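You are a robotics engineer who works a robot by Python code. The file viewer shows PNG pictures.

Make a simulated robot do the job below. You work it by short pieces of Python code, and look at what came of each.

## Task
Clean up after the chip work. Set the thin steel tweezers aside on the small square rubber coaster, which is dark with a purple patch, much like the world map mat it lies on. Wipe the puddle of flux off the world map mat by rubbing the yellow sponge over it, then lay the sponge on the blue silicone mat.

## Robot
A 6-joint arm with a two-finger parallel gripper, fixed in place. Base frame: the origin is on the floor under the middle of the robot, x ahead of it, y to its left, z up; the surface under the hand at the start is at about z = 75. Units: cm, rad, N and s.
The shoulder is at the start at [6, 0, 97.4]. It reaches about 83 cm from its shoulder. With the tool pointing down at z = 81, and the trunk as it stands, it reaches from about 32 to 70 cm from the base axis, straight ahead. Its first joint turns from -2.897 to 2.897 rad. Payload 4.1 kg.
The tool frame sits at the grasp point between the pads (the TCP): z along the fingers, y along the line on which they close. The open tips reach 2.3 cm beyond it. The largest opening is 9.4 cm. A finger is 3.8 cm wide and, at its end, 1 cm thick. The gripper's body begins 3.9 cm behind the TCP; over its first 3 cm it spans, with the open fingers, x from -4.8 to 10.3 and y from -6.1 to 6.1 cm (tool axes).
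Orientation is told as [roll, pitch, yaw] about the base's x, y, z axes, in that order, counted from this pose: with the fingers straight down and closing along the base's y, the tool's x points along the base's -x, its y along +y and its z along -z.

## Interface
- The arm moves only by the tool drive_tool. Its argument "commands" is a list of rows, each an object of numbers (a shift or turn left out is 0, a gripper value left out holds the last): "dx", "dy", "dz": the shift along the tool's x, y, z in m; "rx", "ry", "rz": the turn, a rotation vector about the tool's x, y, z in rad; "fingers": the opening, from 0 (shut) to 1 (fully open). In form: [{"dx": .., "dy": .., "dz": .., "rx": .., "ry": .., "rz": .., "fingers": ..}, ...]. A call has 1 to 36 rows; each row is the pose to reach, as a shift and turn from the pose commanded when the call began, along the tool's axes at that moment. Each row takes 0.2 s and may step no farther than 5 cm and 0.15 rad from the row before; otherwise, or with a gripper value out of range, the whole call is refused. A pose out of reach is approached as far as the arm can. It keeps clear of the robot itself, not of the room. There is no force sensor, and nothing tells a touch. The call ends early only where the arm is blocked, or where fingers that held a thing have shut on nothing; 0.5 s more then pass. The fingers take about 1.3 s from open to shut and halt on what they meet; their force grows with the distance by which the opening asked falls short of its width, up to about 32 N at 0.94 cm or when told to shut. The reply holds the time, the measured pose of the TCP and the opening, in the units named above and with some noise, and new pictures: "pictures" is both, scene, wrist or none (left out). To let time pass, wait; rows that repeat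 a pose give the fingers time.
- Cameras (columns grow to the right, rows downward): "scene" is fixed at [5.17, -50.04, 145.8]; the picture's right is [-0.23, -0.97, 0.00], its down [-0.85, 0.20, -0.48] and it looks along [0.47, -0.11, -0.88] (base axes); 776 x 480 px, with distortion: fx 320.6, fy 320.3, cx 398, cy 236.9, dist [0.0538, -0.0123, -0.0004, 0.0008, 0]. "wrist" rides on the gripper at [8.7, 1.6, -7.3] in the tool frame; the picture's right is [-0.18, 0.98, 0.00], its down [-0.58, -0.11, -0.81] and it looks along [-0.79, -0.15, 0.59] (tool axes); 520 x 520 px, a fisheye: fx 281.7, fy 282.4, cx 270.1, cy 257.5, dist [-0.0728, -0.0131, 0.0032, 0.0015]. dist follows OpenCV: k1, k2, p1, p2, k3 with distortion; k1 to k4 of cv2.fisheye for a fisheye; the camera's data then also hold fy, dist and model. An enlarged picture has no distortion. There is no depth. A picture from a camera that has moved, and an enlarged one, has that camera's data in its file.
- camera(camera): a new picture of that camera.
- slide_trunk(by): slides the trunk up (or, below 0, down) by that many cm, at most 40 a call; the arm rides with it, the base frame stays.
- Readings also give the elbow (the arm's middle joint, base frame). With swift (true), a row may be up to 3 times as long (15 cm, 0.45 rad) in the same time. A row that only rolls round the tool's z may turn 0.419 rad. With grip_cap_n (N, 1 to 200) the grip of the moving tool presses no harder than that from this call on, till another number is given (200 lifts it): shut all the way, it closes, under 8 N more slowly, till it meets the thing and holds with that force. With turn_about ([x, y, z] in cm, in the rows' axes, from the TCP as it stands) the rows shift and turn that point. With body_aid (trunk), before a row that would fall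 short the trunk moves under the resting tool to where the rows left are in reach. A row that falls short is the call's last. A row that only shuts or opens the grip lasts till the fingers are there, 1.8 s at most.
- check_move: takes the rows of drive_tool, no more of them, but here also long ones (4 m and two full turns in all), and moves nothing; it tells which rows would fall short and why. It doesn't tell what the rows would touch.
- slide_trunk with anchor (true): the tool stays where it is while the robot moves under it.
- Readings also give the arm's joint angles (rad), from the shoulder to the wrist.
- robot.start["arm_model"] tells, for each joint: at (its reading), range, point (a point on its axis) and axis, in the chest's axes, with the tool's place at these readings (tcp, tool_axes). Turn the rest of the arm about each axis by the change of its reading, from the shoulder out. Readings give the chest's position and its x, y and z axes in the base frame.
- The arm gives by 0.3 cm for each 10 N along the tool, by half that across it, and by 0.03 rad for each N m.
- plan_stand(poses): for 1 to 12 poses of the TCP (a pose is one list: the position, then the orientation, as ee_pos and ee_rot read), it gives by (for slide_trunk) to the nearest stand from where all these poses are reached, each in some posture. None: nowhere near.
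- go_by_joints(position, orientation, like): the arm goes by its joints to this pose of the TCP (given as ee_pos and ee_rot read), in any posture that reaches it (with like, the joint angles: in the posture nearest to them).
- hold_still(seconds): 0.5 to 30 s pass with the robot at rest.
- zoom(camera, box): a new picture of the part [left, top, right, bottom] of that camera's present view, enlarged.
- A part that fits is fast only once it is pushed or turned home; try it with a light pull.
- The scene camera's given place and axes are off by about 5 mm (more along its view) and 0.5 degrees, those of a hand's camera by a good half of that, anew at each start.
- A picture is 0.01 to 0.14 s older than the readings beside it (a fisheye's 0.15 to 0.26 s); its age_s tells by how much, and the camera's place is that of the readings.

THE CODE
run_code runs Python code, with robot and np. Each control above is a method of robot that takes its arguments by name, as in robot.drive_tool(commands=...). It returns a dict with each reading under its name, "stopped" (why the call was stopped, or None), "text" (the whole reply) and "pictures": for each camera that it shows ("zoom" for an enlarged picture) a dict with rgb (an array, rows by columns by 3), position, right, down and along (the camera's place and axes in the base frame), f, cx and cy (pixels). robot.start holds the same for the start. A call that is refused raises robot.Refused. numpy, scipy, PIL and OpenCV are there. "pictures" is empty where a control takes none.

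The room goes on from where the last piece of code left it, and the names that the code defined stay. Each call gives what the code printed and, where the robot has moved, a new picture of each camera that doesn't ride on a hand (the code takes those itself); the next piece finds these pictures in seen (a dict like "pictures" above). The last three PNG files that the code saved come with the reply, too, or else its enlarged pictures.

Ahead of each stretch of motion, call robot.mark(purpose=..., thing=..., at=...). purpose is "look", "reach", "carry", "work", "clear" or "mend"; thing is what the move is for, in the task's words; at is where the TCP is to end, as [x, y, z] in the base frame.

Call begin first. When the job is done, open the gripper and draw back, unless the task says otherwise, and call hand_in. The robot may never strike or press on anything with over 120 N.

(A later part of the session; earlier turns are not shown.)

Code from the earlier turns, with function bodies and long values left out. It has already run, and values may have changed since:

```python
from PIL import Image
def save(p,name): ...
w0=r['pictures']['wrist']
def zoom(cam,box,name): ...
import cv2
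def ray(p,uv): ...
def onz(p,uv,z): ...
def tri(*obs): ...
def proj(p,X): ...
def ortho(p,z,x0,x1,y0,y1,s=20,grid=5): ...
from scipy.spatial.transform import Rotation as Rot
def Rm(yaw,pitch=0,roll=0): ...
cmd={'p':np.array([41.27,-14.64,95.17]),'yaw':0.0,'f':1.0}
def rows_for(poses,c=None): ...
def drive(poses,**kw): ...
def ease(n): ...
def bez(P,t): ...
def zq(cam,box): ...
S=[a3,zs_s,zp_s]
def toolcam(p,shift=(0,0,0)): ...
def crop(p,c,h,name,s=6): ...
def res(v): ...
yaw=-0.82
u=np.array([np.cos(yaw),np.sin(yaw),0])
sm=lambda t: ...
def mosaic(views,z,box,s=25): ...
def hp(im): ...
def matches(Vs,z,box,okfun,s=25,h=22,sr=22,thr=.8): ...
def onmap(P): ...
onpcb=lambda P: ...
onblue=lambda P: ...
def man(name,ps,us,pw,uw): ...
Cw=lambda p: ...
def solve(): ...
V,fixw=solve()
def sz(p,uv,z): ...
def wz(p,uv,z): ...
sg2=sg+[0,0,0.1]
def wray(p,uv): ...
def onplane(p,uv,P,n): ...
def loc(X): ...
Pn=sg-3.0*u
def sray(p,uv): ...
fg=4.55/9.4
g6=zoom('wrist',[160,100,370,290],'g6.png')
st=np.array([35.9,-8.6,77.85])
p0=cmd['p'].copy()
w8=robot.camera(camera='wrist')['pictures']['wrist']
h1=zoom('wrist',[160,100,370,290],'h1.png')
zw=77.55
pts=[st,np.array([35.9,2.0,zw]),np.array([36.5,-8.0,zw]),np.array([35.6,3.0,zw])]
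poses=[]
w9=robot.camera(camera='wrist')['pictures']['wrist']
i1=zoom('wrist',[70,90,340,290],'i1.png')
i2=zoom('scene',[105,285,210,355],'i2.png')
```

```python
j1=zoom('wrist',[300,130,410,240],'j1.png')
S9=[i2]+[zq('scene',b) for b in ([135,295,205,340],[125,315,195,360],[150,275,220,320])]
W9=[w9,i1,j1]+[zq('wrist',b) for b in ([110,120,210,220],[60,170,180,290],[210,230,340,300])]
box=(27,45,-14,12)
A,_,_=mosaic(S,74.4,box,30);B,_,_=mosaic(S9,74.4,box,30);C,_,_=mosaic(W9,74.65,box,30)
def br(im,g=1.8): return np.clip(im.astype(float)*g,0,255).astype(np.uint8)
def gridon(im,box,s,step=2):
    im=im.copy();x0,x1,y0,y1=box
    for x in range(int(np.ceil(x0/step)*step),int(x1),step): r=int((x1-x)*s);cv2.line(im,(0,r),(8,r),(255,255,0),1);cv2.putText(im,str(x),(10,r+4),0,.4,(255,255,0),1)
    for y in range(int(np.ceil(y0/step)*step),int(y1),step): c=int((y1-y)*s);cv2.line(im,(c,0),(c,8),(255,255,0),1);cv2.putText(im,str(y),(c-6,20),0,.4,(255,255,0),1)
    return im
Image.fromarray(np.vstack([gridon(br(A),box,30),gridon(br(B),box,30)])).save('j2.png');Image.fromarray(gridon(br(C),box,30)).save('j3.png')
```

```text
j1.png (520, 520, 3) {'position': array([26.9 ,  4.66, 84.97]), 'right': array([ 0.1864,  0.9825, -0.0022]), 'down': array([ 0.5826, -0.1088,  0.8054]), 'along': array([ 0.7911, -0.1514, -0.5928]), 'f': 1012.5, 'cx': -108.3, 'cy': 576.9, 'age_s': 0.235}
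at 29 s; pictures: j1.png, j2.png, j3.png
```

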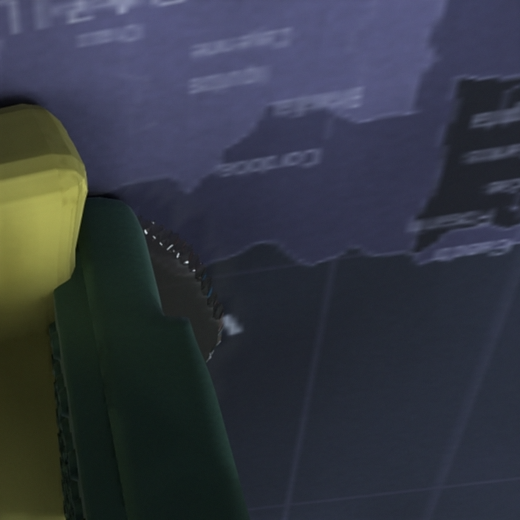

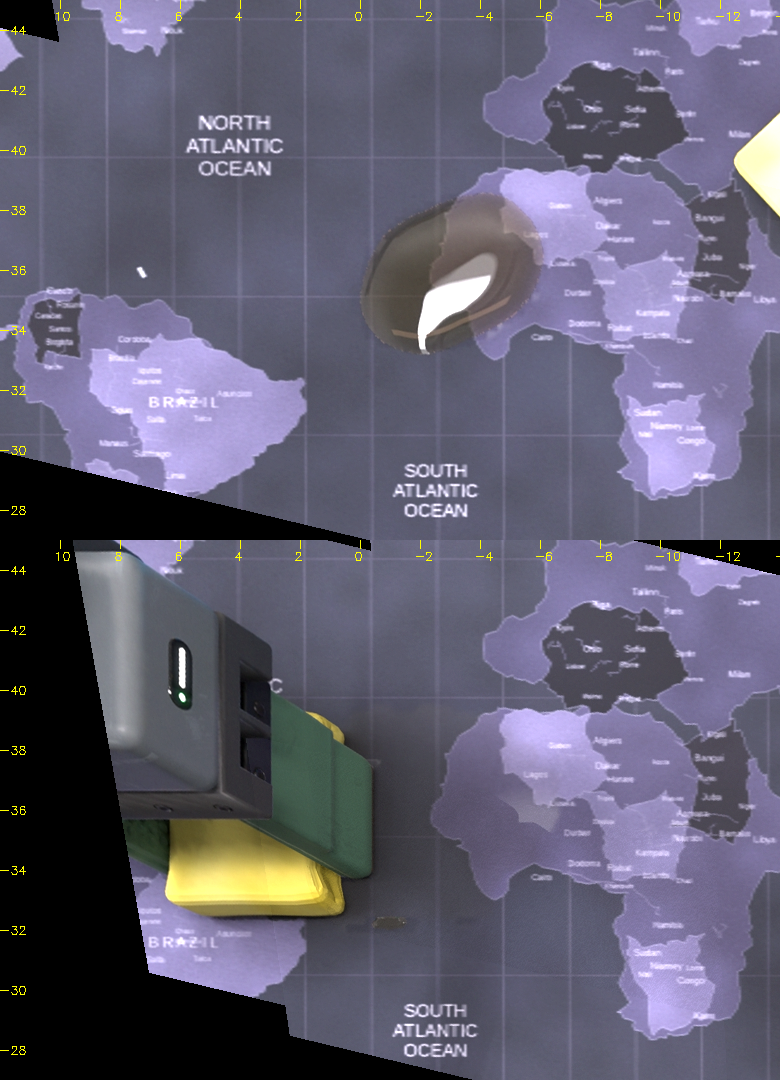

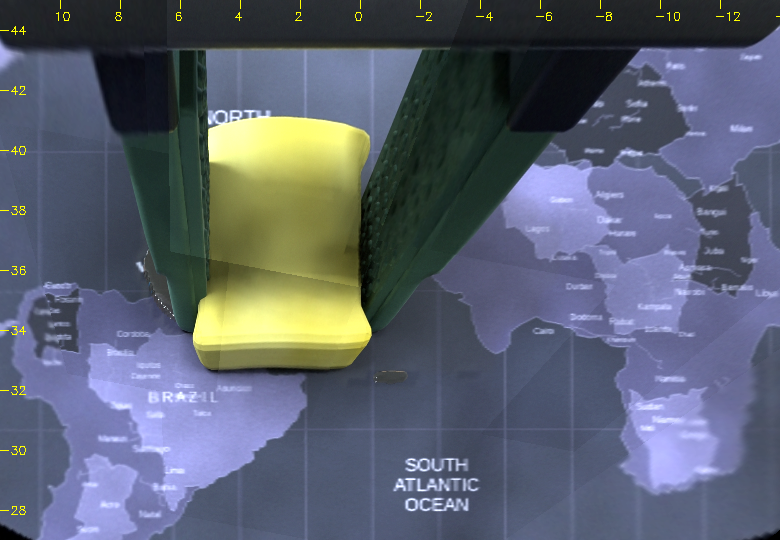

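```python
zw=77.52
robot.mark(purpose='work',thing='puddle of flux',at=[35.5,-8.5,zw])
poses=[(np.array(p),0.0,None) for p in ([35.6,3.1,78.4],[35.6,4.9,79.0],[35.6,6.8,78.5],[35.6,7.1,zw])]
n=32
for i in range(1,n+1):
    t=i/n; a=2*np.pi*4*t
    yc=6.1+(-9.5-6.1)*(0.55*t+0.45*sm(t))
    poses.append((np.array([35.5+1.9*np.sin(a),yc+1.0*np.cos(a),zw]),0.0,None))
print(robot.check_move(commands=rows_for(poses))['text'])
r=drive(poses)
w10=robot.camera(camera='wrist')['pictures']['wrist'];save(w10,'w10.png')
W10=[w10]+[zq('wrist',b) for b in ([300,90,420,210],[380,100,500,220],[330,160,470,270],[90,110,220,240],[170,70,330,170])]
C,_,_=mosaic(W10,74.65,(27,45,-16,14),30);Image.fromarray(gridon(br(C),(27,45,-16,14),30)).save('k1.png')
k2=zoom('scene',[85,280,205,360],'k2.png')
```

```text
every row is in reach
cmd [35.5  -8.5  77.52] 0.0 | got [35.48, -8.45, 77.43] [-0.001, 0.002, -0.004] w 4.62 stopped None t 37.0 chest [-0.09, 0.0, 97.3]
k2.png (481, 776, 3) {'position': array([  5.17, -50.04, 145.8 ]), 'right': array([-0.2337, -0.9723,  0.    ]), 'down': array([-0.8515,  0.2046, -0.4827]), 'along': array([ 0.4693, -0.1128, -0.8758]), 'f': 1955.7, 'cx': 1885.4, 'cy': -254.6, 'age_s': 0.072}
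at 37 s; pictures: scene, w10.png, k1.png, k2.png
```

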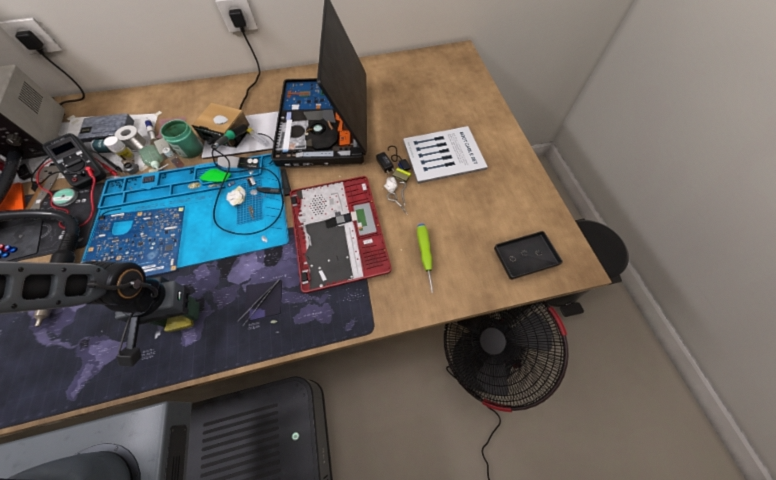

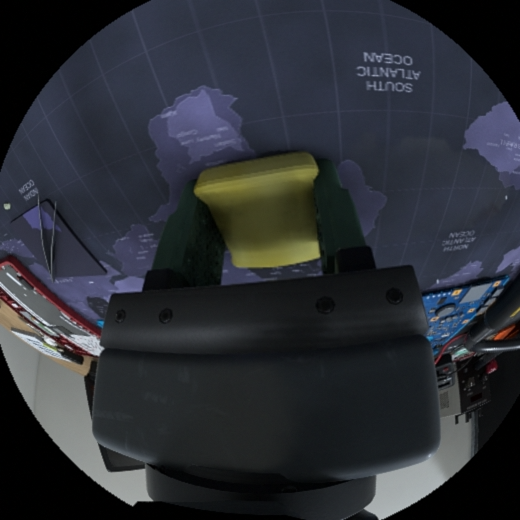

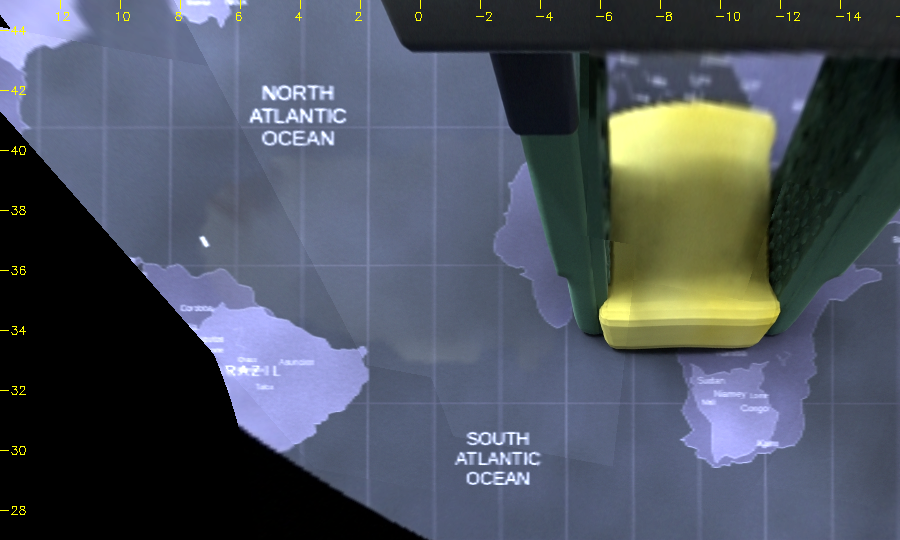

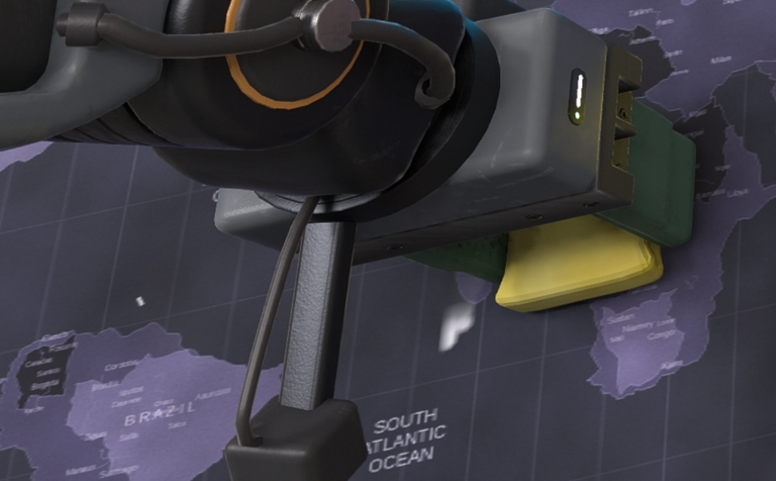

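```python
import time
time.sleep(0.6)
w10=robot.camera(camera='wrist')['pictures']['wrist'];save(w10,'w10.png')
W10=[w10]+[zq('wrist',b) for b in ([300,90,420,210],[380,100,500,220],[330,160,470,270],[90,110,220,240],[170,70,330,170])]
k3=zoom('wrist',[160,100,370,290],'k3.png')
k4=zq('wrist',[310,90,500,270])
def tint(im):
    f=cv2.GaussianBlur(im.astype(np.float32),(0,0),3)+1
    t=(f[...,0]+f[...,1])/2/f[...,2]; m=np.median(t[f[...,2]>30])
    return cv2.applyColorMap(np.clip((t-m)*1000+100,0,255).astype(np.uint8),cv2.COLORMAP_VIRIDIS)[...,::-1]
bx=(27,45,-16,14)
C,_,_=mosaic([w10],74.65,bx,30);Image.fromarray(np.vstack([gridon(br(C),bx,30),gridon(tint(C),bx,30)])).save('k1.png')
k2=zoom('scene',[130,295,210,350],'k2.png')
```

```text
k3.png (520, 520, 3) {'position': array([26.85, -6.73, 84.99]), 'right': array([ 0.1871,  0.9824, -0.0011]), 'down': array([ 0.5842, -0.1103,  0.8041]), 'along': array([ 0.7898, -0.1511, -0.5945]), 'f': 558.0, 'cx': 274.6, 'cy': 421.3, 'age_s': 0.233}
k2.png (481, 776, 3) {'position': array([  5.17, -50.04, 145.8 ]), 'right': array([-0.2337, -0.9723,  0.    ]), 'down': array([-0.8515,  0.2046, -0.4827]), 'along': array([ 0.4693, -0.1128, -0.8758]), 'f': 2832.2, 'cx': 2352.3, 'cy': -499.4, 'age_s': 0.072}
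at 37 s; pictures: k3.png, k1.png, k2.png
```

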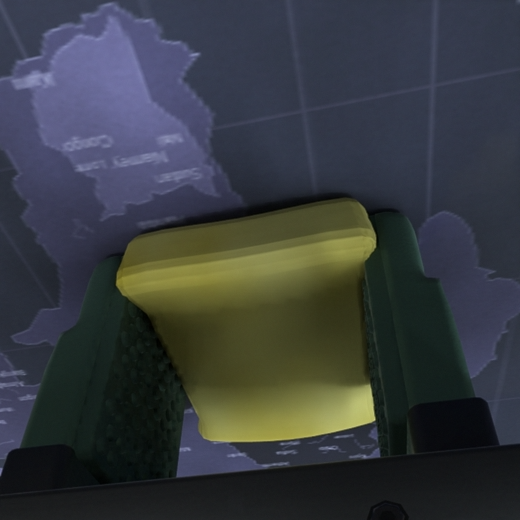

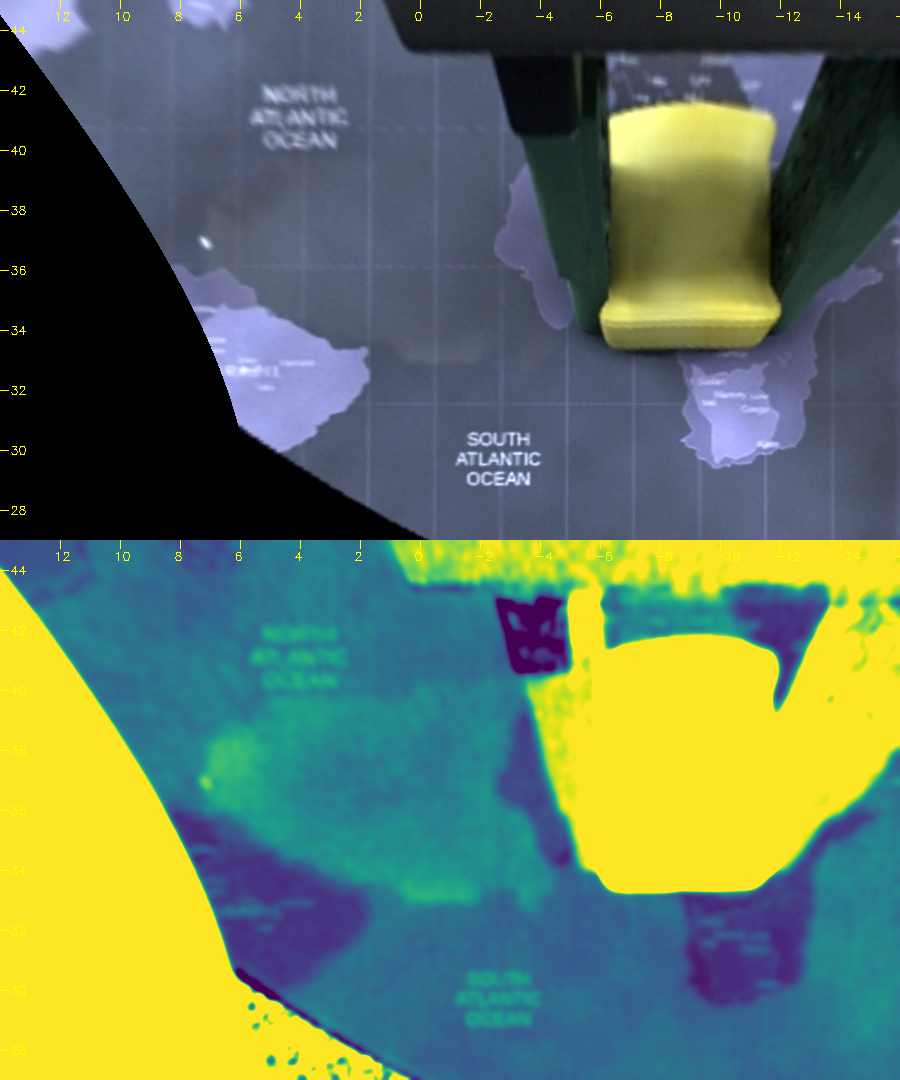

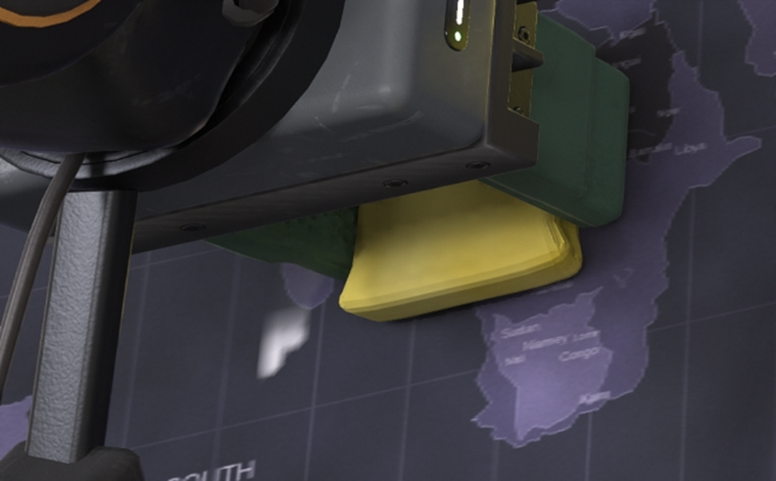

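```python
def toolray(p,uv):
    o,d=ray(toolcam(p),uv);return o+V[6:9],Rot.from_rotvec(V[9:12]).apply(d)
def seat(p,near,far,L):
    def f(z):
        a=[o+d*(z-o[2])/d[2] for o,d in (toolray(p,near),toolray(p,far))];return a
    zs=np.linspace(-1,3,400);z=zs[np.argmin([abs(f(z)[0][0]-f(z)[1][0]-L) for z in zs])];return np.round(f(z),2)
print(seat(h1,(235,214),(287,413),5.9));print(seat(g6,(235,218),(280,418),5.9));print(seat(k3,(248,260),(290,440),5.9))
for p,a,b in ((h1,(102,240),(365,192)),(g6,(101,243),(367,200)),(k3,(117,283),(376,240))):
    for z in (0.8,1.1,1.4):
        A,B=[o+d*(z-o[2])/d[2] for o,d in (toolray(p,a),toolray(p,b))];print(z,A.round(2),B.round(2),round(np.linalg.norm(A-B),2))
```

```text
[[ 3.17  0.22  1.05]
 [-2.73  0.12  1.05]]
[[ 3.19  0.23  0.89]
 [-2.71 -0.06  0.89]]
[[ 2.43  0.29  0.69]
 [-3.46  0.07  0.69]]
0.8 [ 3.27 -2.19  0.8 ] [3.32 2.48 0.8 ] 4.67
1.1 [ 3.08 -2.34  1.1 ] [3.13 2.5  1.1 ] 4.83
1.4 [ 2.89 -2.49  1.4 ] [2.94 2.51 1.4 ] 5.0
0.8 [ 3.22 -2.24  0.8 ] [3.16 2.5  0.8 ] 4.74
1.1 [ 3.02 -2.38  1.1 ] [2.97 2.52 1.1 ] 4.91
1.4 [ 2.83 -2.53  1.4 ] [2.77 2.54 1.4 ] 5.07
0.8 [ 2.31 -2.33  0.8 ] [2.34 2.61 0.8 ] 4.94
1.1 [ 2.08 -2.48  1.1 ] [2.12 2.64 1.1 ] 5.12
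1.4 [ 1.86 -2.63  1.4 ] [1.89 2.66 1.4 ] 5.29
at 37 s; pictures: none, as the robot has not moved
```

```python
p0=cmd['p'].copy(); p1=np.array([36.05,-8.4,78.0])
robot.mark(purpose='mend',thing='yellow sponge',at=p1.tolist())
fg=4.4/9.4
r=drive([(p0,0.0,6.0/9.4),((p0+p1)/2,0.0,6.0/9.4),(p1,0.0,6.0/9.4),(p1,0.0,fg)])
l1=zoom('wrist',[160,100,370,290],'l1.png')
l2=zoom('scene',[130,295,210,350],'l2.png')
w11=robot.camera(camera='wrist')['pictures']['wrist']
C,_,_=mosaic([w11],74.65,bx,30);Image.fromarray(np.vstack([gridon(br(C),bx,30),gridon(tint(C),bx,30)])).save('l3.png')
```

```text
cmd [36.05 -8.4  78.  ] 0.0 | got [36.11, -8.39, 78.0] [-0.001, 0.0, -0.004] w 4.48 stopped None t 39.5 chest [-0.05, -0.02, 97.3]
l1.png (520, 520, 3) {'position': array([27.41, -6.58, 85.4 ]), 'right': array([1.863e-01, 9.825e-01, 1.000e-04]), 'down': array([ 0.5811, -0.1103,  0.8064]), 'along': array([ 0.7923, -0.1502, -0.5915]), 'f': 558.0, 'cx': 274.6, 'cy': 421.3, 'age_s': 0.244}
l2.png (481, 776, 3) {'position': array([  5.17, -50.04, 145.8 ]), 'right': array([-0.2337, -0.9723,  0.    ]), 'down': array([-0.8515,  0.2046, -0.4827]), 'along': array([ 0.4693, -0.1128, -0.8758]), 'f': 2832.2, 'cx': 2352.3, 'cy': -499.4, 'age_s': 0.083}
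at 40 s; pictures: scene, l1.png, l2.png, l3.png
```

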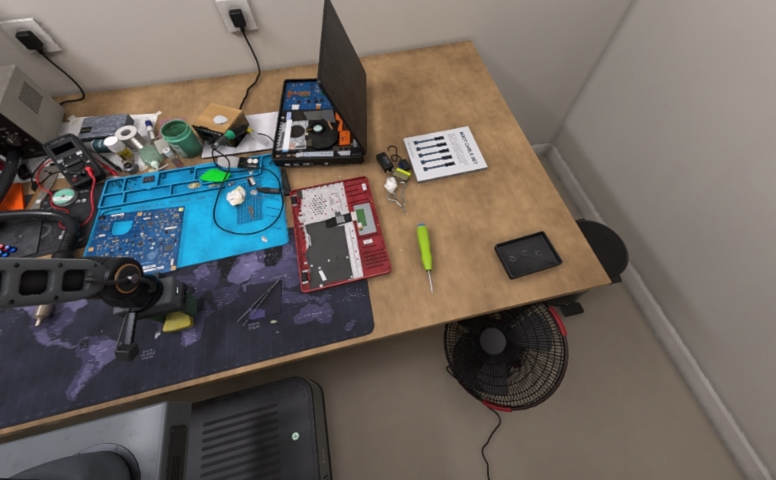

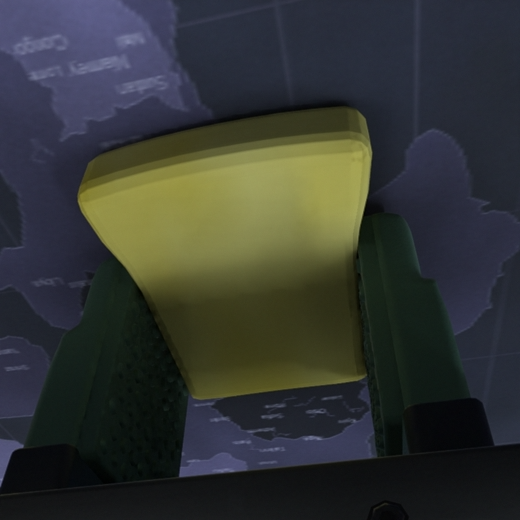

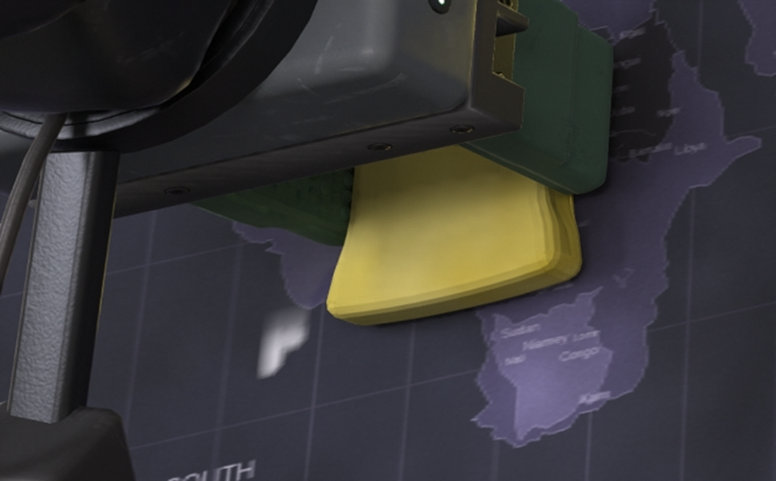

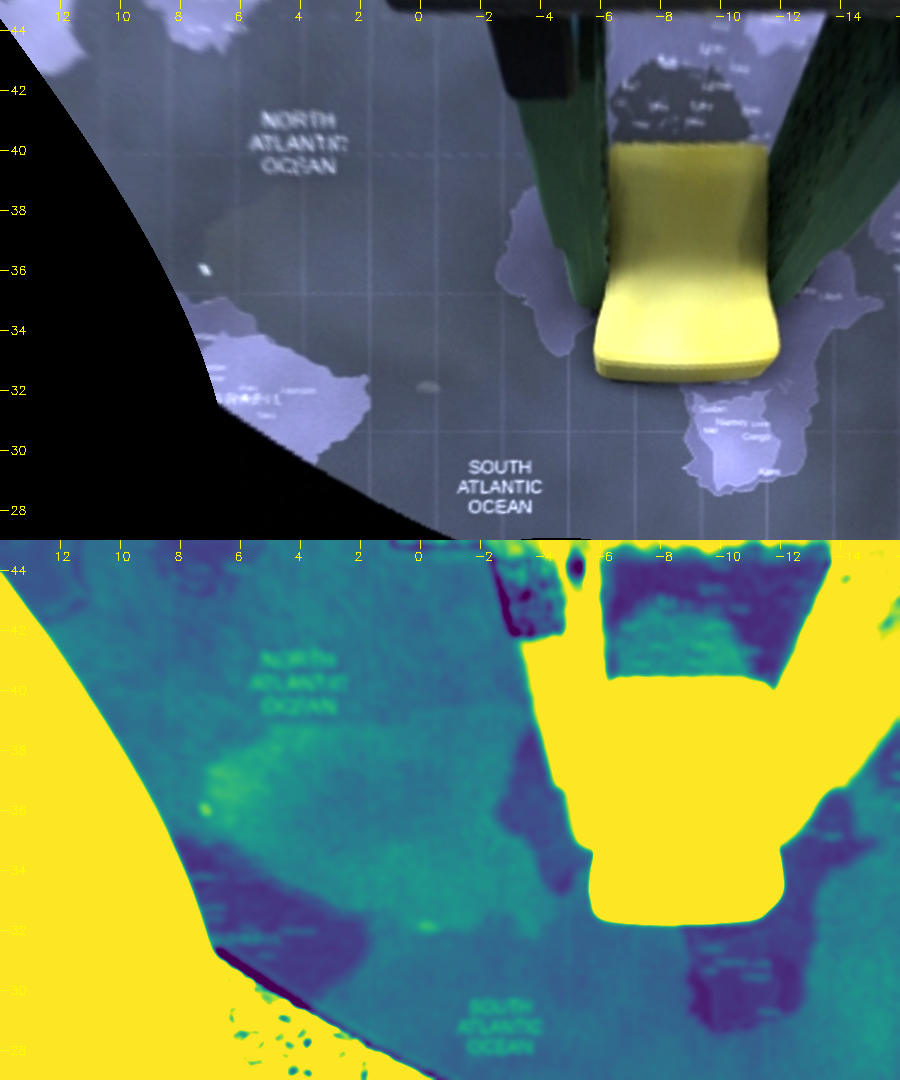

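```python
from scipy.interpolate import PchipInterpolator
def track(way,n,ramp=.12):
    way=np.array(way,float);s=np.r_[0,np.cumsum(np.linalg.norm(np.diff(way,axis=0),axis=1))];f=PchipInterpolator(s,way)
    t=(np.arange(n)+.5)/n;v=np.minimum(1,np.minimum(t/ramp,((1-t)/ramp)**1.5));c=np.cumsum(v)/v.sum()
    return f(c*s[-1])
xy=track([(36.05,-8.4),(34.7,-7.2),(34.3,-5),(34.3,4.5),(34.8,6.9),(36.1,7.7),(37.4,6.9),(37.9,4.5),(37.9,-9.5),(37.4,-11.5),(36.1,-12.3)],36)
zs=np.linspace(77.78,77.64,36)
poses=[(np.r_[p,z],0.0,None) for p,z in zip(xy,zs)]
robot.mark(purpose='work',thing='puddle of flux',at=poses[-1][0].round(2).tolist())
r=drive(poses)
m1=zoom('wrist',[130,90,400,290],'m1.png')
m2=zoom('scene',[85,280,205,360],'m2.png')
w12=robot.camera(camera='wrist')['pictures']['wrist']
bx=(27,45,-20,10)
C,_,_=mosaic([w12],74.65,bx,30);Image.fromarray(np.vstack([gridon(br(C),bx,30),gridon(tint(C),bx,30)])).save('m3.png')
```

```text
cmd [ 36.1  -12.3   77.64] 0.0 | got [36.19, -12.33, 77.73] [0.008, -0.004, -0.002] w 4.56 stopped None t 46.9 chest [-0.05, 0.0, 97.29]
m1.png (520, 520, 3) {'position': array([ 27.55, -10.7 ,  85.04]), 'right': array([0.1876, 0.9822, 0.0063]), 'down': array([ 0.5776, -0.1154,  0.8082]), 'along': array([ 0.7946, -0.1479, -0.5889]), 'f': 398.3, 'cx': 272.8, 'cy': 396.8, 'age_s': 0.225}
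m2.png (481, 776, 3) {'position': array([  5.17, -50.04, 145.8 ]), 'right': array([-0.2337, -0.9723,  0.    ]), 'down': array([-0.8515,  0.2046, -0.4827]), 'along': array([ 0.4693, -0.1128, -0.8758]), 'f': 1955.7, 'cx': 1885.4, 'cy': -254.6, 'age_s': 0.131}
at 47 s; pictures: scene, m1.png, m2.png, m3.png
```

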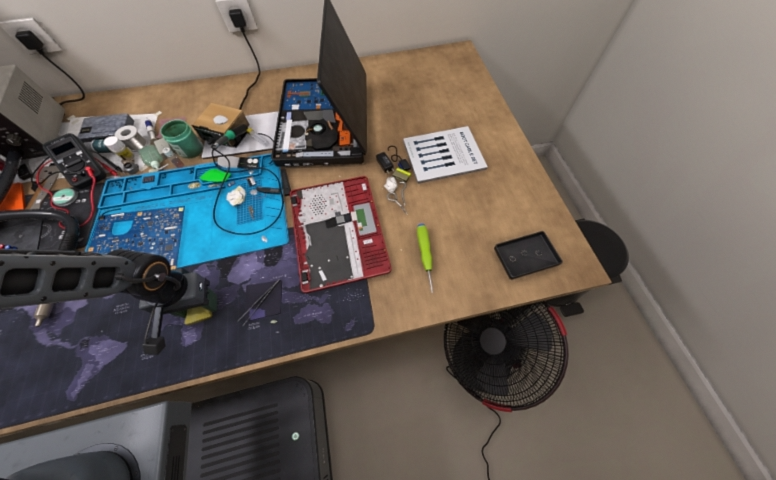

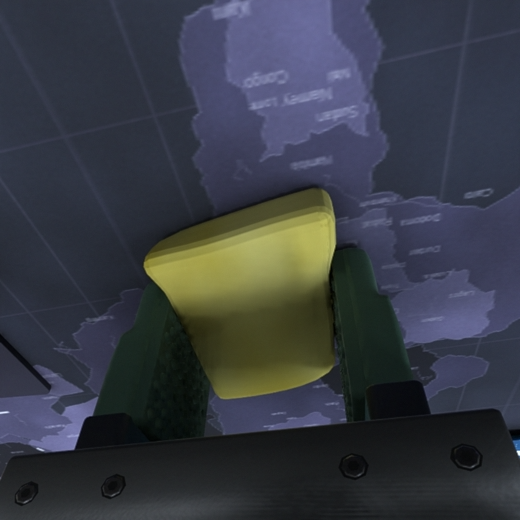

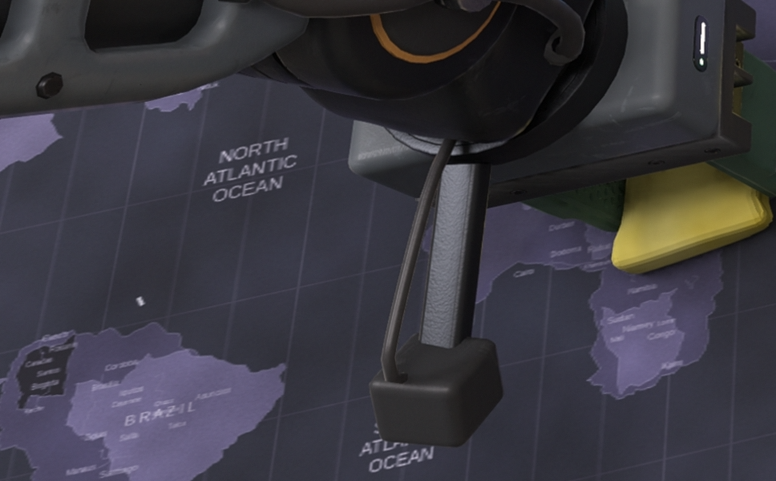

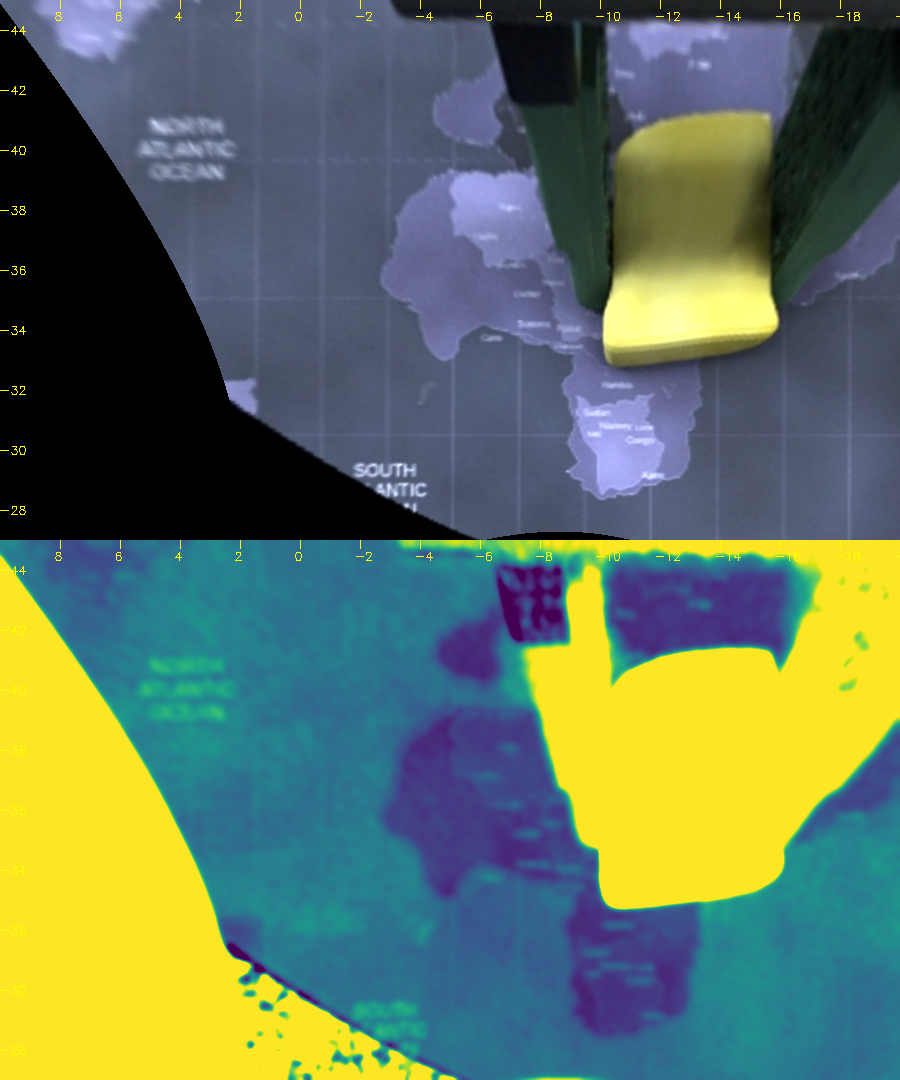

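```python
xy=track([(36.1,-12.3),(34.4,-10.6),(33.2,-6.5),(33.2,1.5),(34.2,5.8),(36.1,7.5),(37.7,6.7),(38.2,4.3),(38.2,-9.5),(38.0,-12.0)],36)
zs=np.linspace(77.64,77.54,36)
poses=[(np.r_[p,z],0.0,None) for p,z in zip(xy,zs)]
print(robot.check_move(commands=rows_for(poses))['text'])
robot.mark(purpose='work',thing='puddle of flux',at=poses[-1][0].round(2).tolist())
r=drive(poses)
n1=zoom('wrist',[160,100,370,290],'n1.png')
n2=zoom('scene',[85,280,215,360],'n2.png')
w13=robot.camera(camera='wrist')['pictures']['wrist']
C,_,_=mosaic([w13],74.65,bx,30);D,_,_=mosaic([w0],74.65,bx,30);Image.fromarray(np.vstack([gridon(br(C),bx,30),gridon(tint(C),bx,30),gridon(tint(D),bx,30)])).save('n3.png')
```

```text
every row is in reach
cmd [ 38.   -12.    77.54] 0.0 | got [38.07, -11.85, 77.62] [0.01, 0.001, -0.002] w 4.56 stopped None t 54.4 chest [-0.08, 0.14, 97.35]
n1.png (520, 520, 3) {'position': array([ 29.33, -10.3 ,  85.15]), 'right': array([0.1863, 0.9824, 0.0101]), 'down': array([ 0.5819, -0.1186,  0.8045]), 'along': array([ 0.7916, -0.144 , -0.5939]), 'f': 558.0, 'cx': 274.6, 'cy': 421.3, 'age_s': 0.224}
n2.png (481, 776, 3) {'position': array([  5.17, -50.04, 145.8 ]), 'right': array([-0.2337, -0.9723,  0.    ]), 'down': array([-0.8515,  0.2046, -0.4827]), 'along': array([ 0.4693, -0.1128, -0.8758]), 'f': 1951.7, 'cx': 1853.4, 'cy': -254.1, 'age_s': 0.096}
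at 54 s; pictures: scene, n1.png, n2.png, n3.png
```

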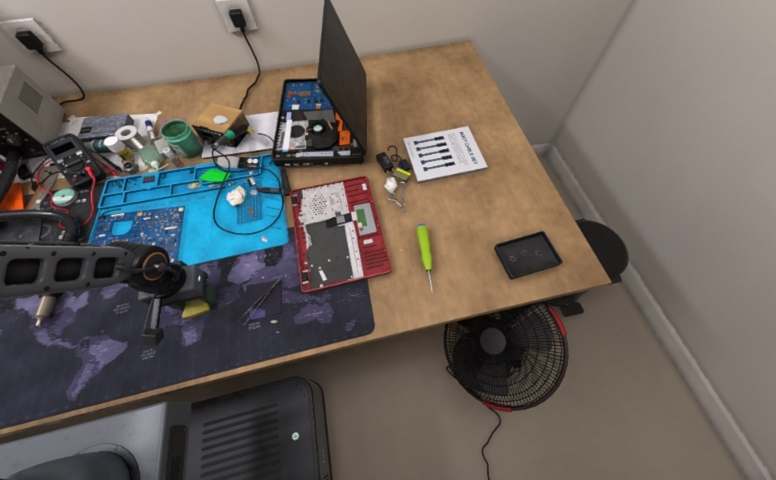

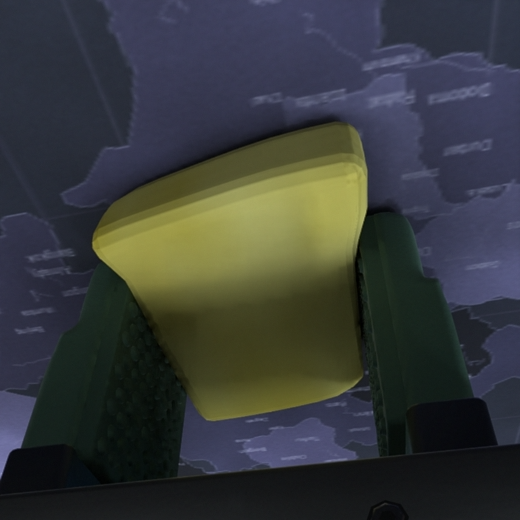

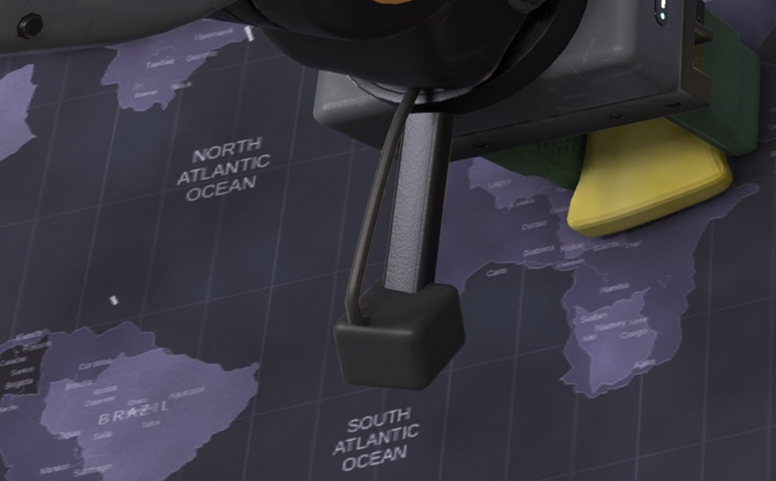

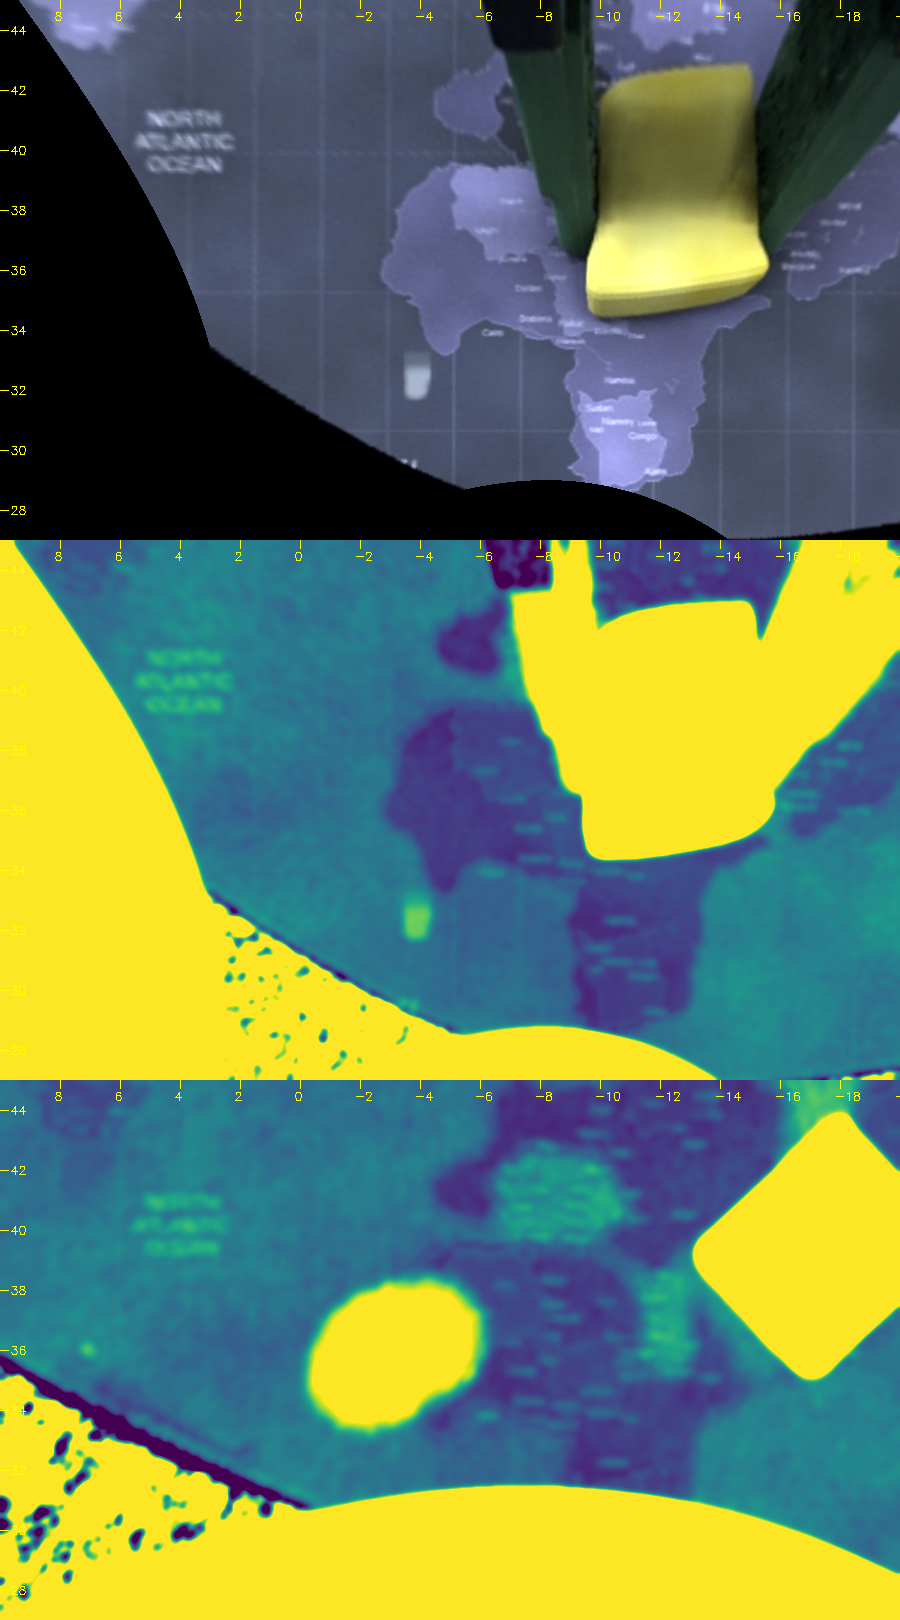

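```python
import glob
S13=[n2]+[zq('scene',b) for b in ([95,290,165,335],[120,310,190,355])]
bq=(28,44,-12,11)
def tv(views,sg_=5):
    im,_,_=mosaic(views,74.4,bq,30);f=cv2.GaussianBlur(im.astype(np.float32),(0,0),sg_)+1;return (f[...,0]+f[...,1])/2/f[...,2]
t0=tv(S);outs=[]
def at(t,x,y): r=int((bq[1]-x)*30);c=int((bq[3]-y)*30);return float(t[r-8:r+8,c-8:c+8].mean())
print('puddle',at(t0,36,-1.2)-at(t0,36,1.5))
for nm,Vv in (('3 strokes',S9),('circles',[l2]),('lap1',[m2]),('lap2',S13)):
    d=tv(Vv)-t0;print(nm,[round(at(d,*p),3) for p in ((36.8,6),(36,3),(38.3,3),(33.5,1.5),(32.4,-.7),(32.3,-3.8),(30,0.5),(30,-7))])
    outs.append(gridon(np.ascontiguousarray(cv2.applyColorMap(np.clip(d*2500+80,0,255).astype(np.uint8),cv2.COLORMAP_VIRIDIS)[...,::-1]),bq,30))
Image.fromarray(np.vstack([np.hstack(outs[:2]),np.hstack(outs[2:])])).save('o1.png')
c=proj(w13,[32.3,-3.9,74.65]);print(c)
o2=zoom('wrist',[int(c[0]-60),int(c[1]-30),int(c[0]+40),int(c[1]+70)],'o2.png')
```

```text
puddle 0.32756316661834717
3 strokes [0.057, 0.171, 0.07, 1.725, 0.125, 0.029, 0.004, 0.002]
circles [0.155, 0.118, 0.146, 0.096, 0.024, 0.128, 0.174, 0.0]
lap1 [0.01, 0.008, 0.007, 0.005, 0.012, 0.119, 0.003, -0.005]
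lap2 [0.006, 0.001, 0.003, 0.0, 0.06, 0.194, 0.002, -0.004]
[431.66769307  77.65126   ]
o2.png (520, 520, 3) {'position': array([ 29.33, -10.3 ,  85.15]), 'right': array([0.1863, 0.9824, 0.0101]), 'down': array([ 0.5819, -0.1186,  0.8045]), 'along': array([ 0.7916, -0.144 , -0.5939]), 'f': 299.4, 'cx': -122.1, 'cy': 641.7, 'age_s': 0.224}
at 54 s; pictures: o1.png, o2.png
```

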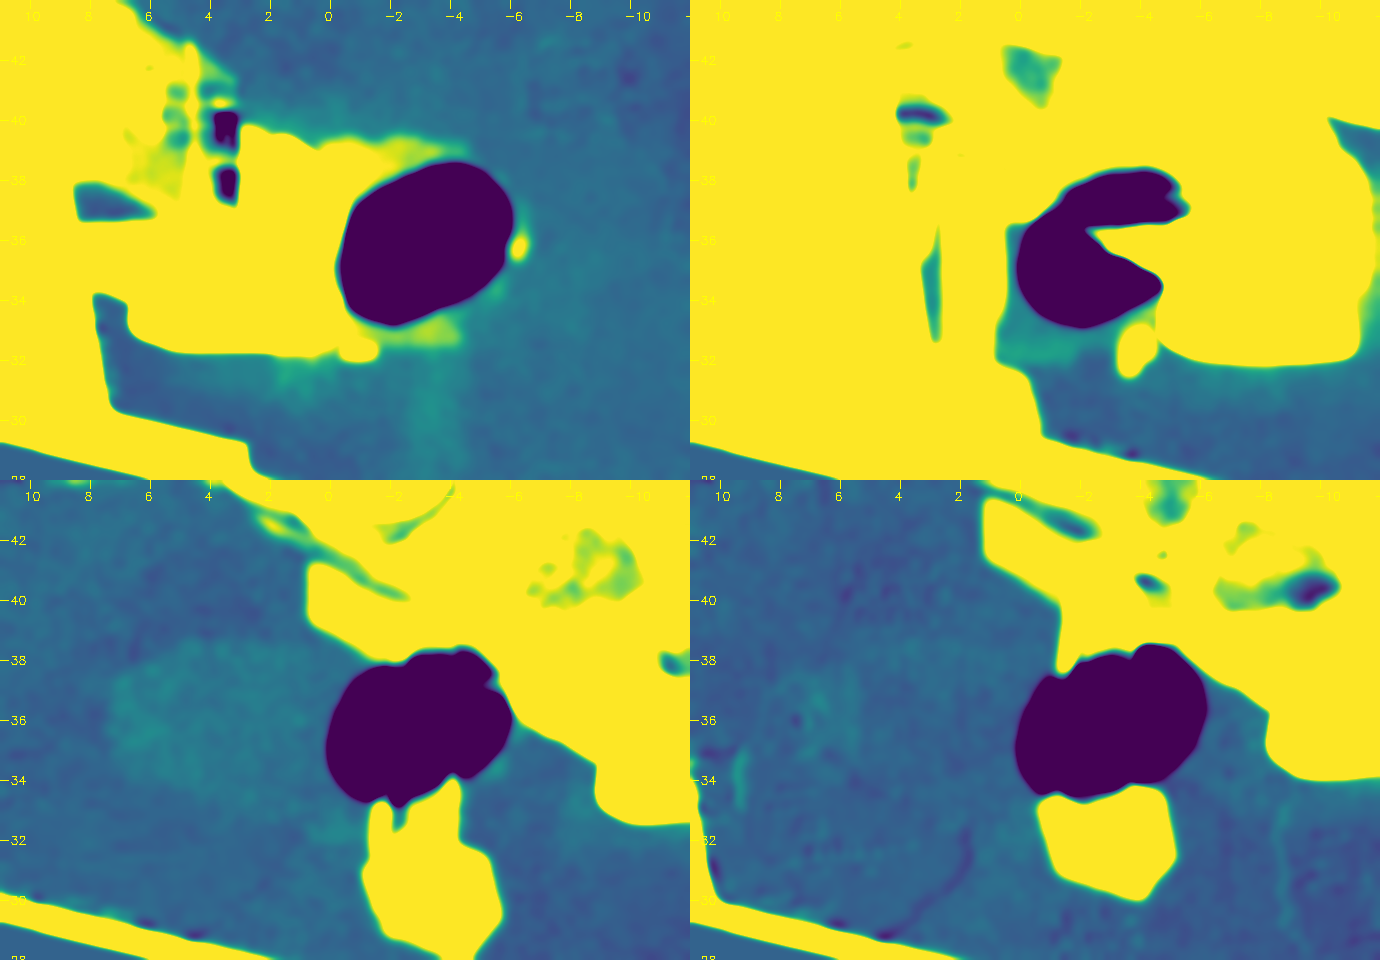

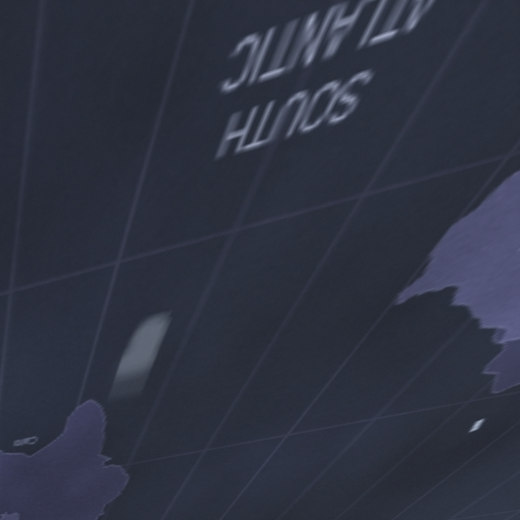

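```python
xy=track([(38.0,-12.0),(35.2,-9.8),(33.0,-6.2),(33.0,-0.5),(34.3,4.6),(36.1,7.4),(37.3,7.0),(37.7,4.5),(37.5,-4.5),(37.5,-7.5)],36)
zs=np.linspace(77.52,77.45,36)
poses=[(np.r_[p,z],0.0,None) for p,z in zip(xy,zs)]
print(robot.check_move(commands=rows_for(poses))['text'])
robot.mark(purpose='work',thing='puddle of flux',at=poses[-1][0].round(2).tolist())
r=drive(poses)
p1_=zoom('wrist',[160,100,370,290],'p1.png')
w14=robot.camera(camera='wrist')['pictures']['wrist']
bx=(27,45,-16,14)
C,_,_=mosaic([w14],74.65,bx,30);Image.fromarray(np.vstack([gridon(br(C),bx,30),gridon(tint(C),bx,30)])).save('p2.png')
bb=(44,66,-34,-2);Sb=[zq('scene',[170,185,295,270])]
Image.fromarray(gridon(mosaic(Sb,74.85,bb,25)[0],bb,25)).save('p3.png')
```

```text
every row is in reach
cmd [37.5  -7.5  77.45] 0.0 | got [37.47, -7.33, 77.69] [0.01, -0.004, 0.002] w 4.61 stopped None t 61.9 chest [-0.09, 0.14, 97.35]
p1.png (520, 520, 3) {'position': array([28.75, -5.71, 85.04]), 'right': array([0.1816, 0.9833, 0.0126]), 'down': array([ 0.5784, -0.1171,  0.8073]), 'along': array([ 0.7953, -0.1393, -0.59  ]), 'f': 558.0, 'cx': 274.6, 'cy': 421.3, 'age_s': 0.239}
at 62 s; pictures: scene, p1.png, p2.png, p3.png
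```

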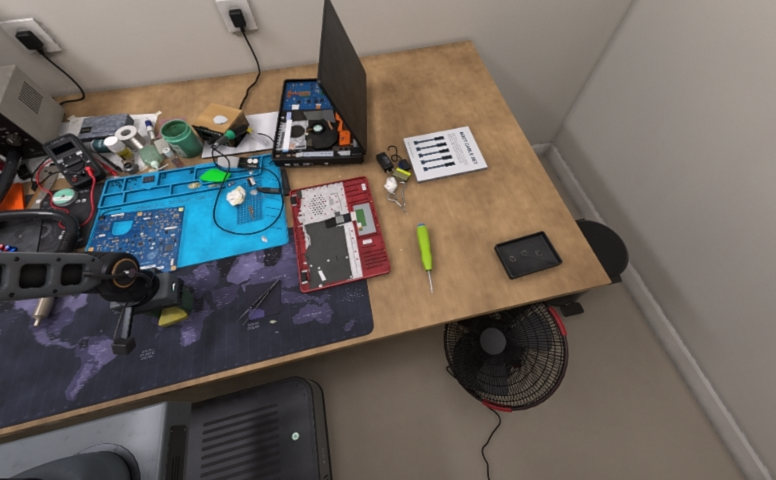

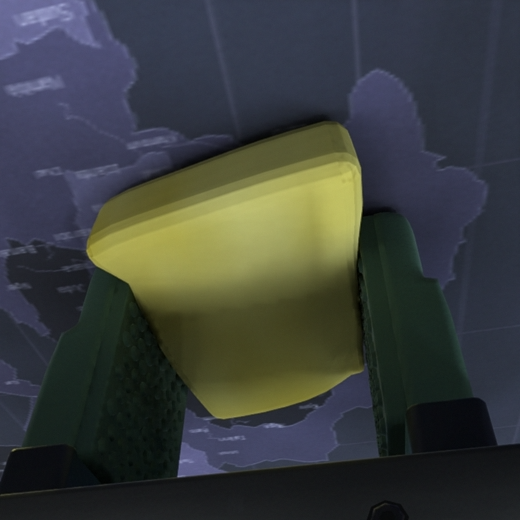

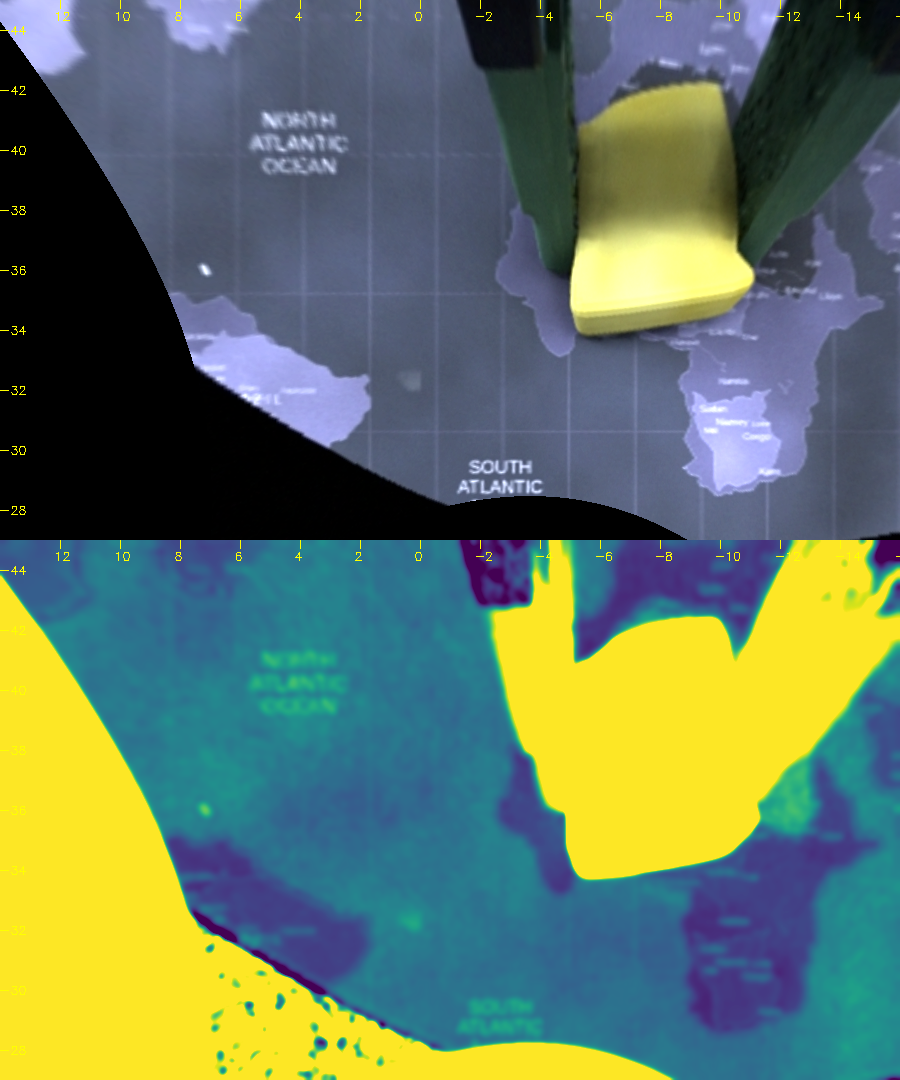

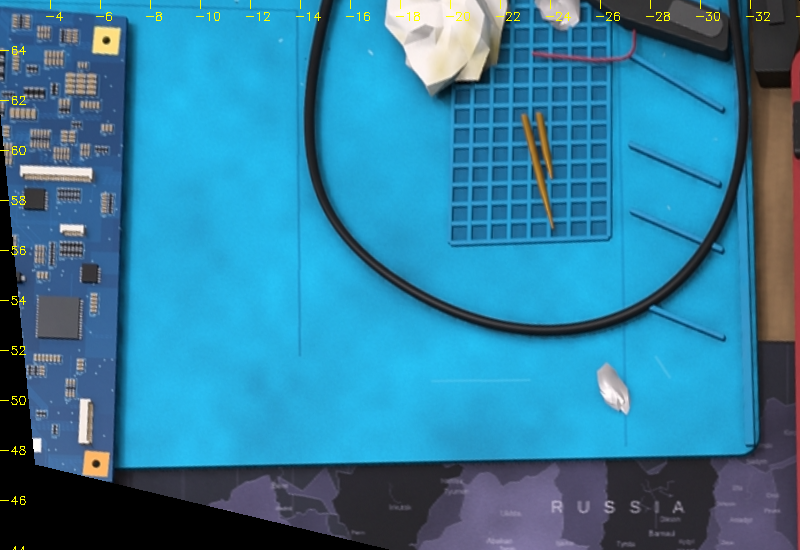

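```python
tg=np.array([52.5,-12.0,78.1])
robot.mark(purpose='carry',thing='yellow sponge',at=tg.tolist())
p0=cmd['p'].copy()
poses=[(bez([p0,p0+[0,0,4.5],tg+[0,0,4.2],tg],t),0.0,None) for t in ease(13)]
r=drive(poses)
w15=robot.camera(camera='wrist')['pictures']['wrist'];save(w15,'w15.png')
q2=zoom('scene',[85,270,235,365],'q2.png')
S15=[q2]+[zq('scene',b) for b in ([105,285,210,355],[60,300,160,365],[160,300,260,365],[100,260,200,325])]
bq=(26,44,-17,12);d=tv(S15)-tv(S)
Image.fromarray(np.vstack([gridon(br(mosaic(S15,74.4,bq,30)[0]),bq,30),gridon(np.ascontiguousarray(cv2.applyColorMap(np.clip(d*2500+80,0,255).astype(np.uint8),cv2.COLORMAP_VIRIDIS)[...,::-1]),bq,30)])).save('q3.png')
```

```text
cmd [ 52.5 -12.   78.1] 0.0 | got [52.5, -11.88, 78.01] [0.0, -0.002, 0.0] w 4.5 stopped None t 64.9 chest [0.03, 0.03, 97.31]
q2.png (481, 776, 3) {'position': array([  5.17, -50.04, 145.8 ]), 'right': array([-0.2337, -0.9723,  0.    ]), 'down': array([-0.8515,  0.2046, -0.4827]), 'along': array([ 0.4693, -0.1128, -0.8758]), 'f': 1642.7, 'cx': 1571.9, 'cy': -164.2, 'age_s': 0.104}
at 65 s; pictures: scene, w15.png, q2.png, q3.png
```

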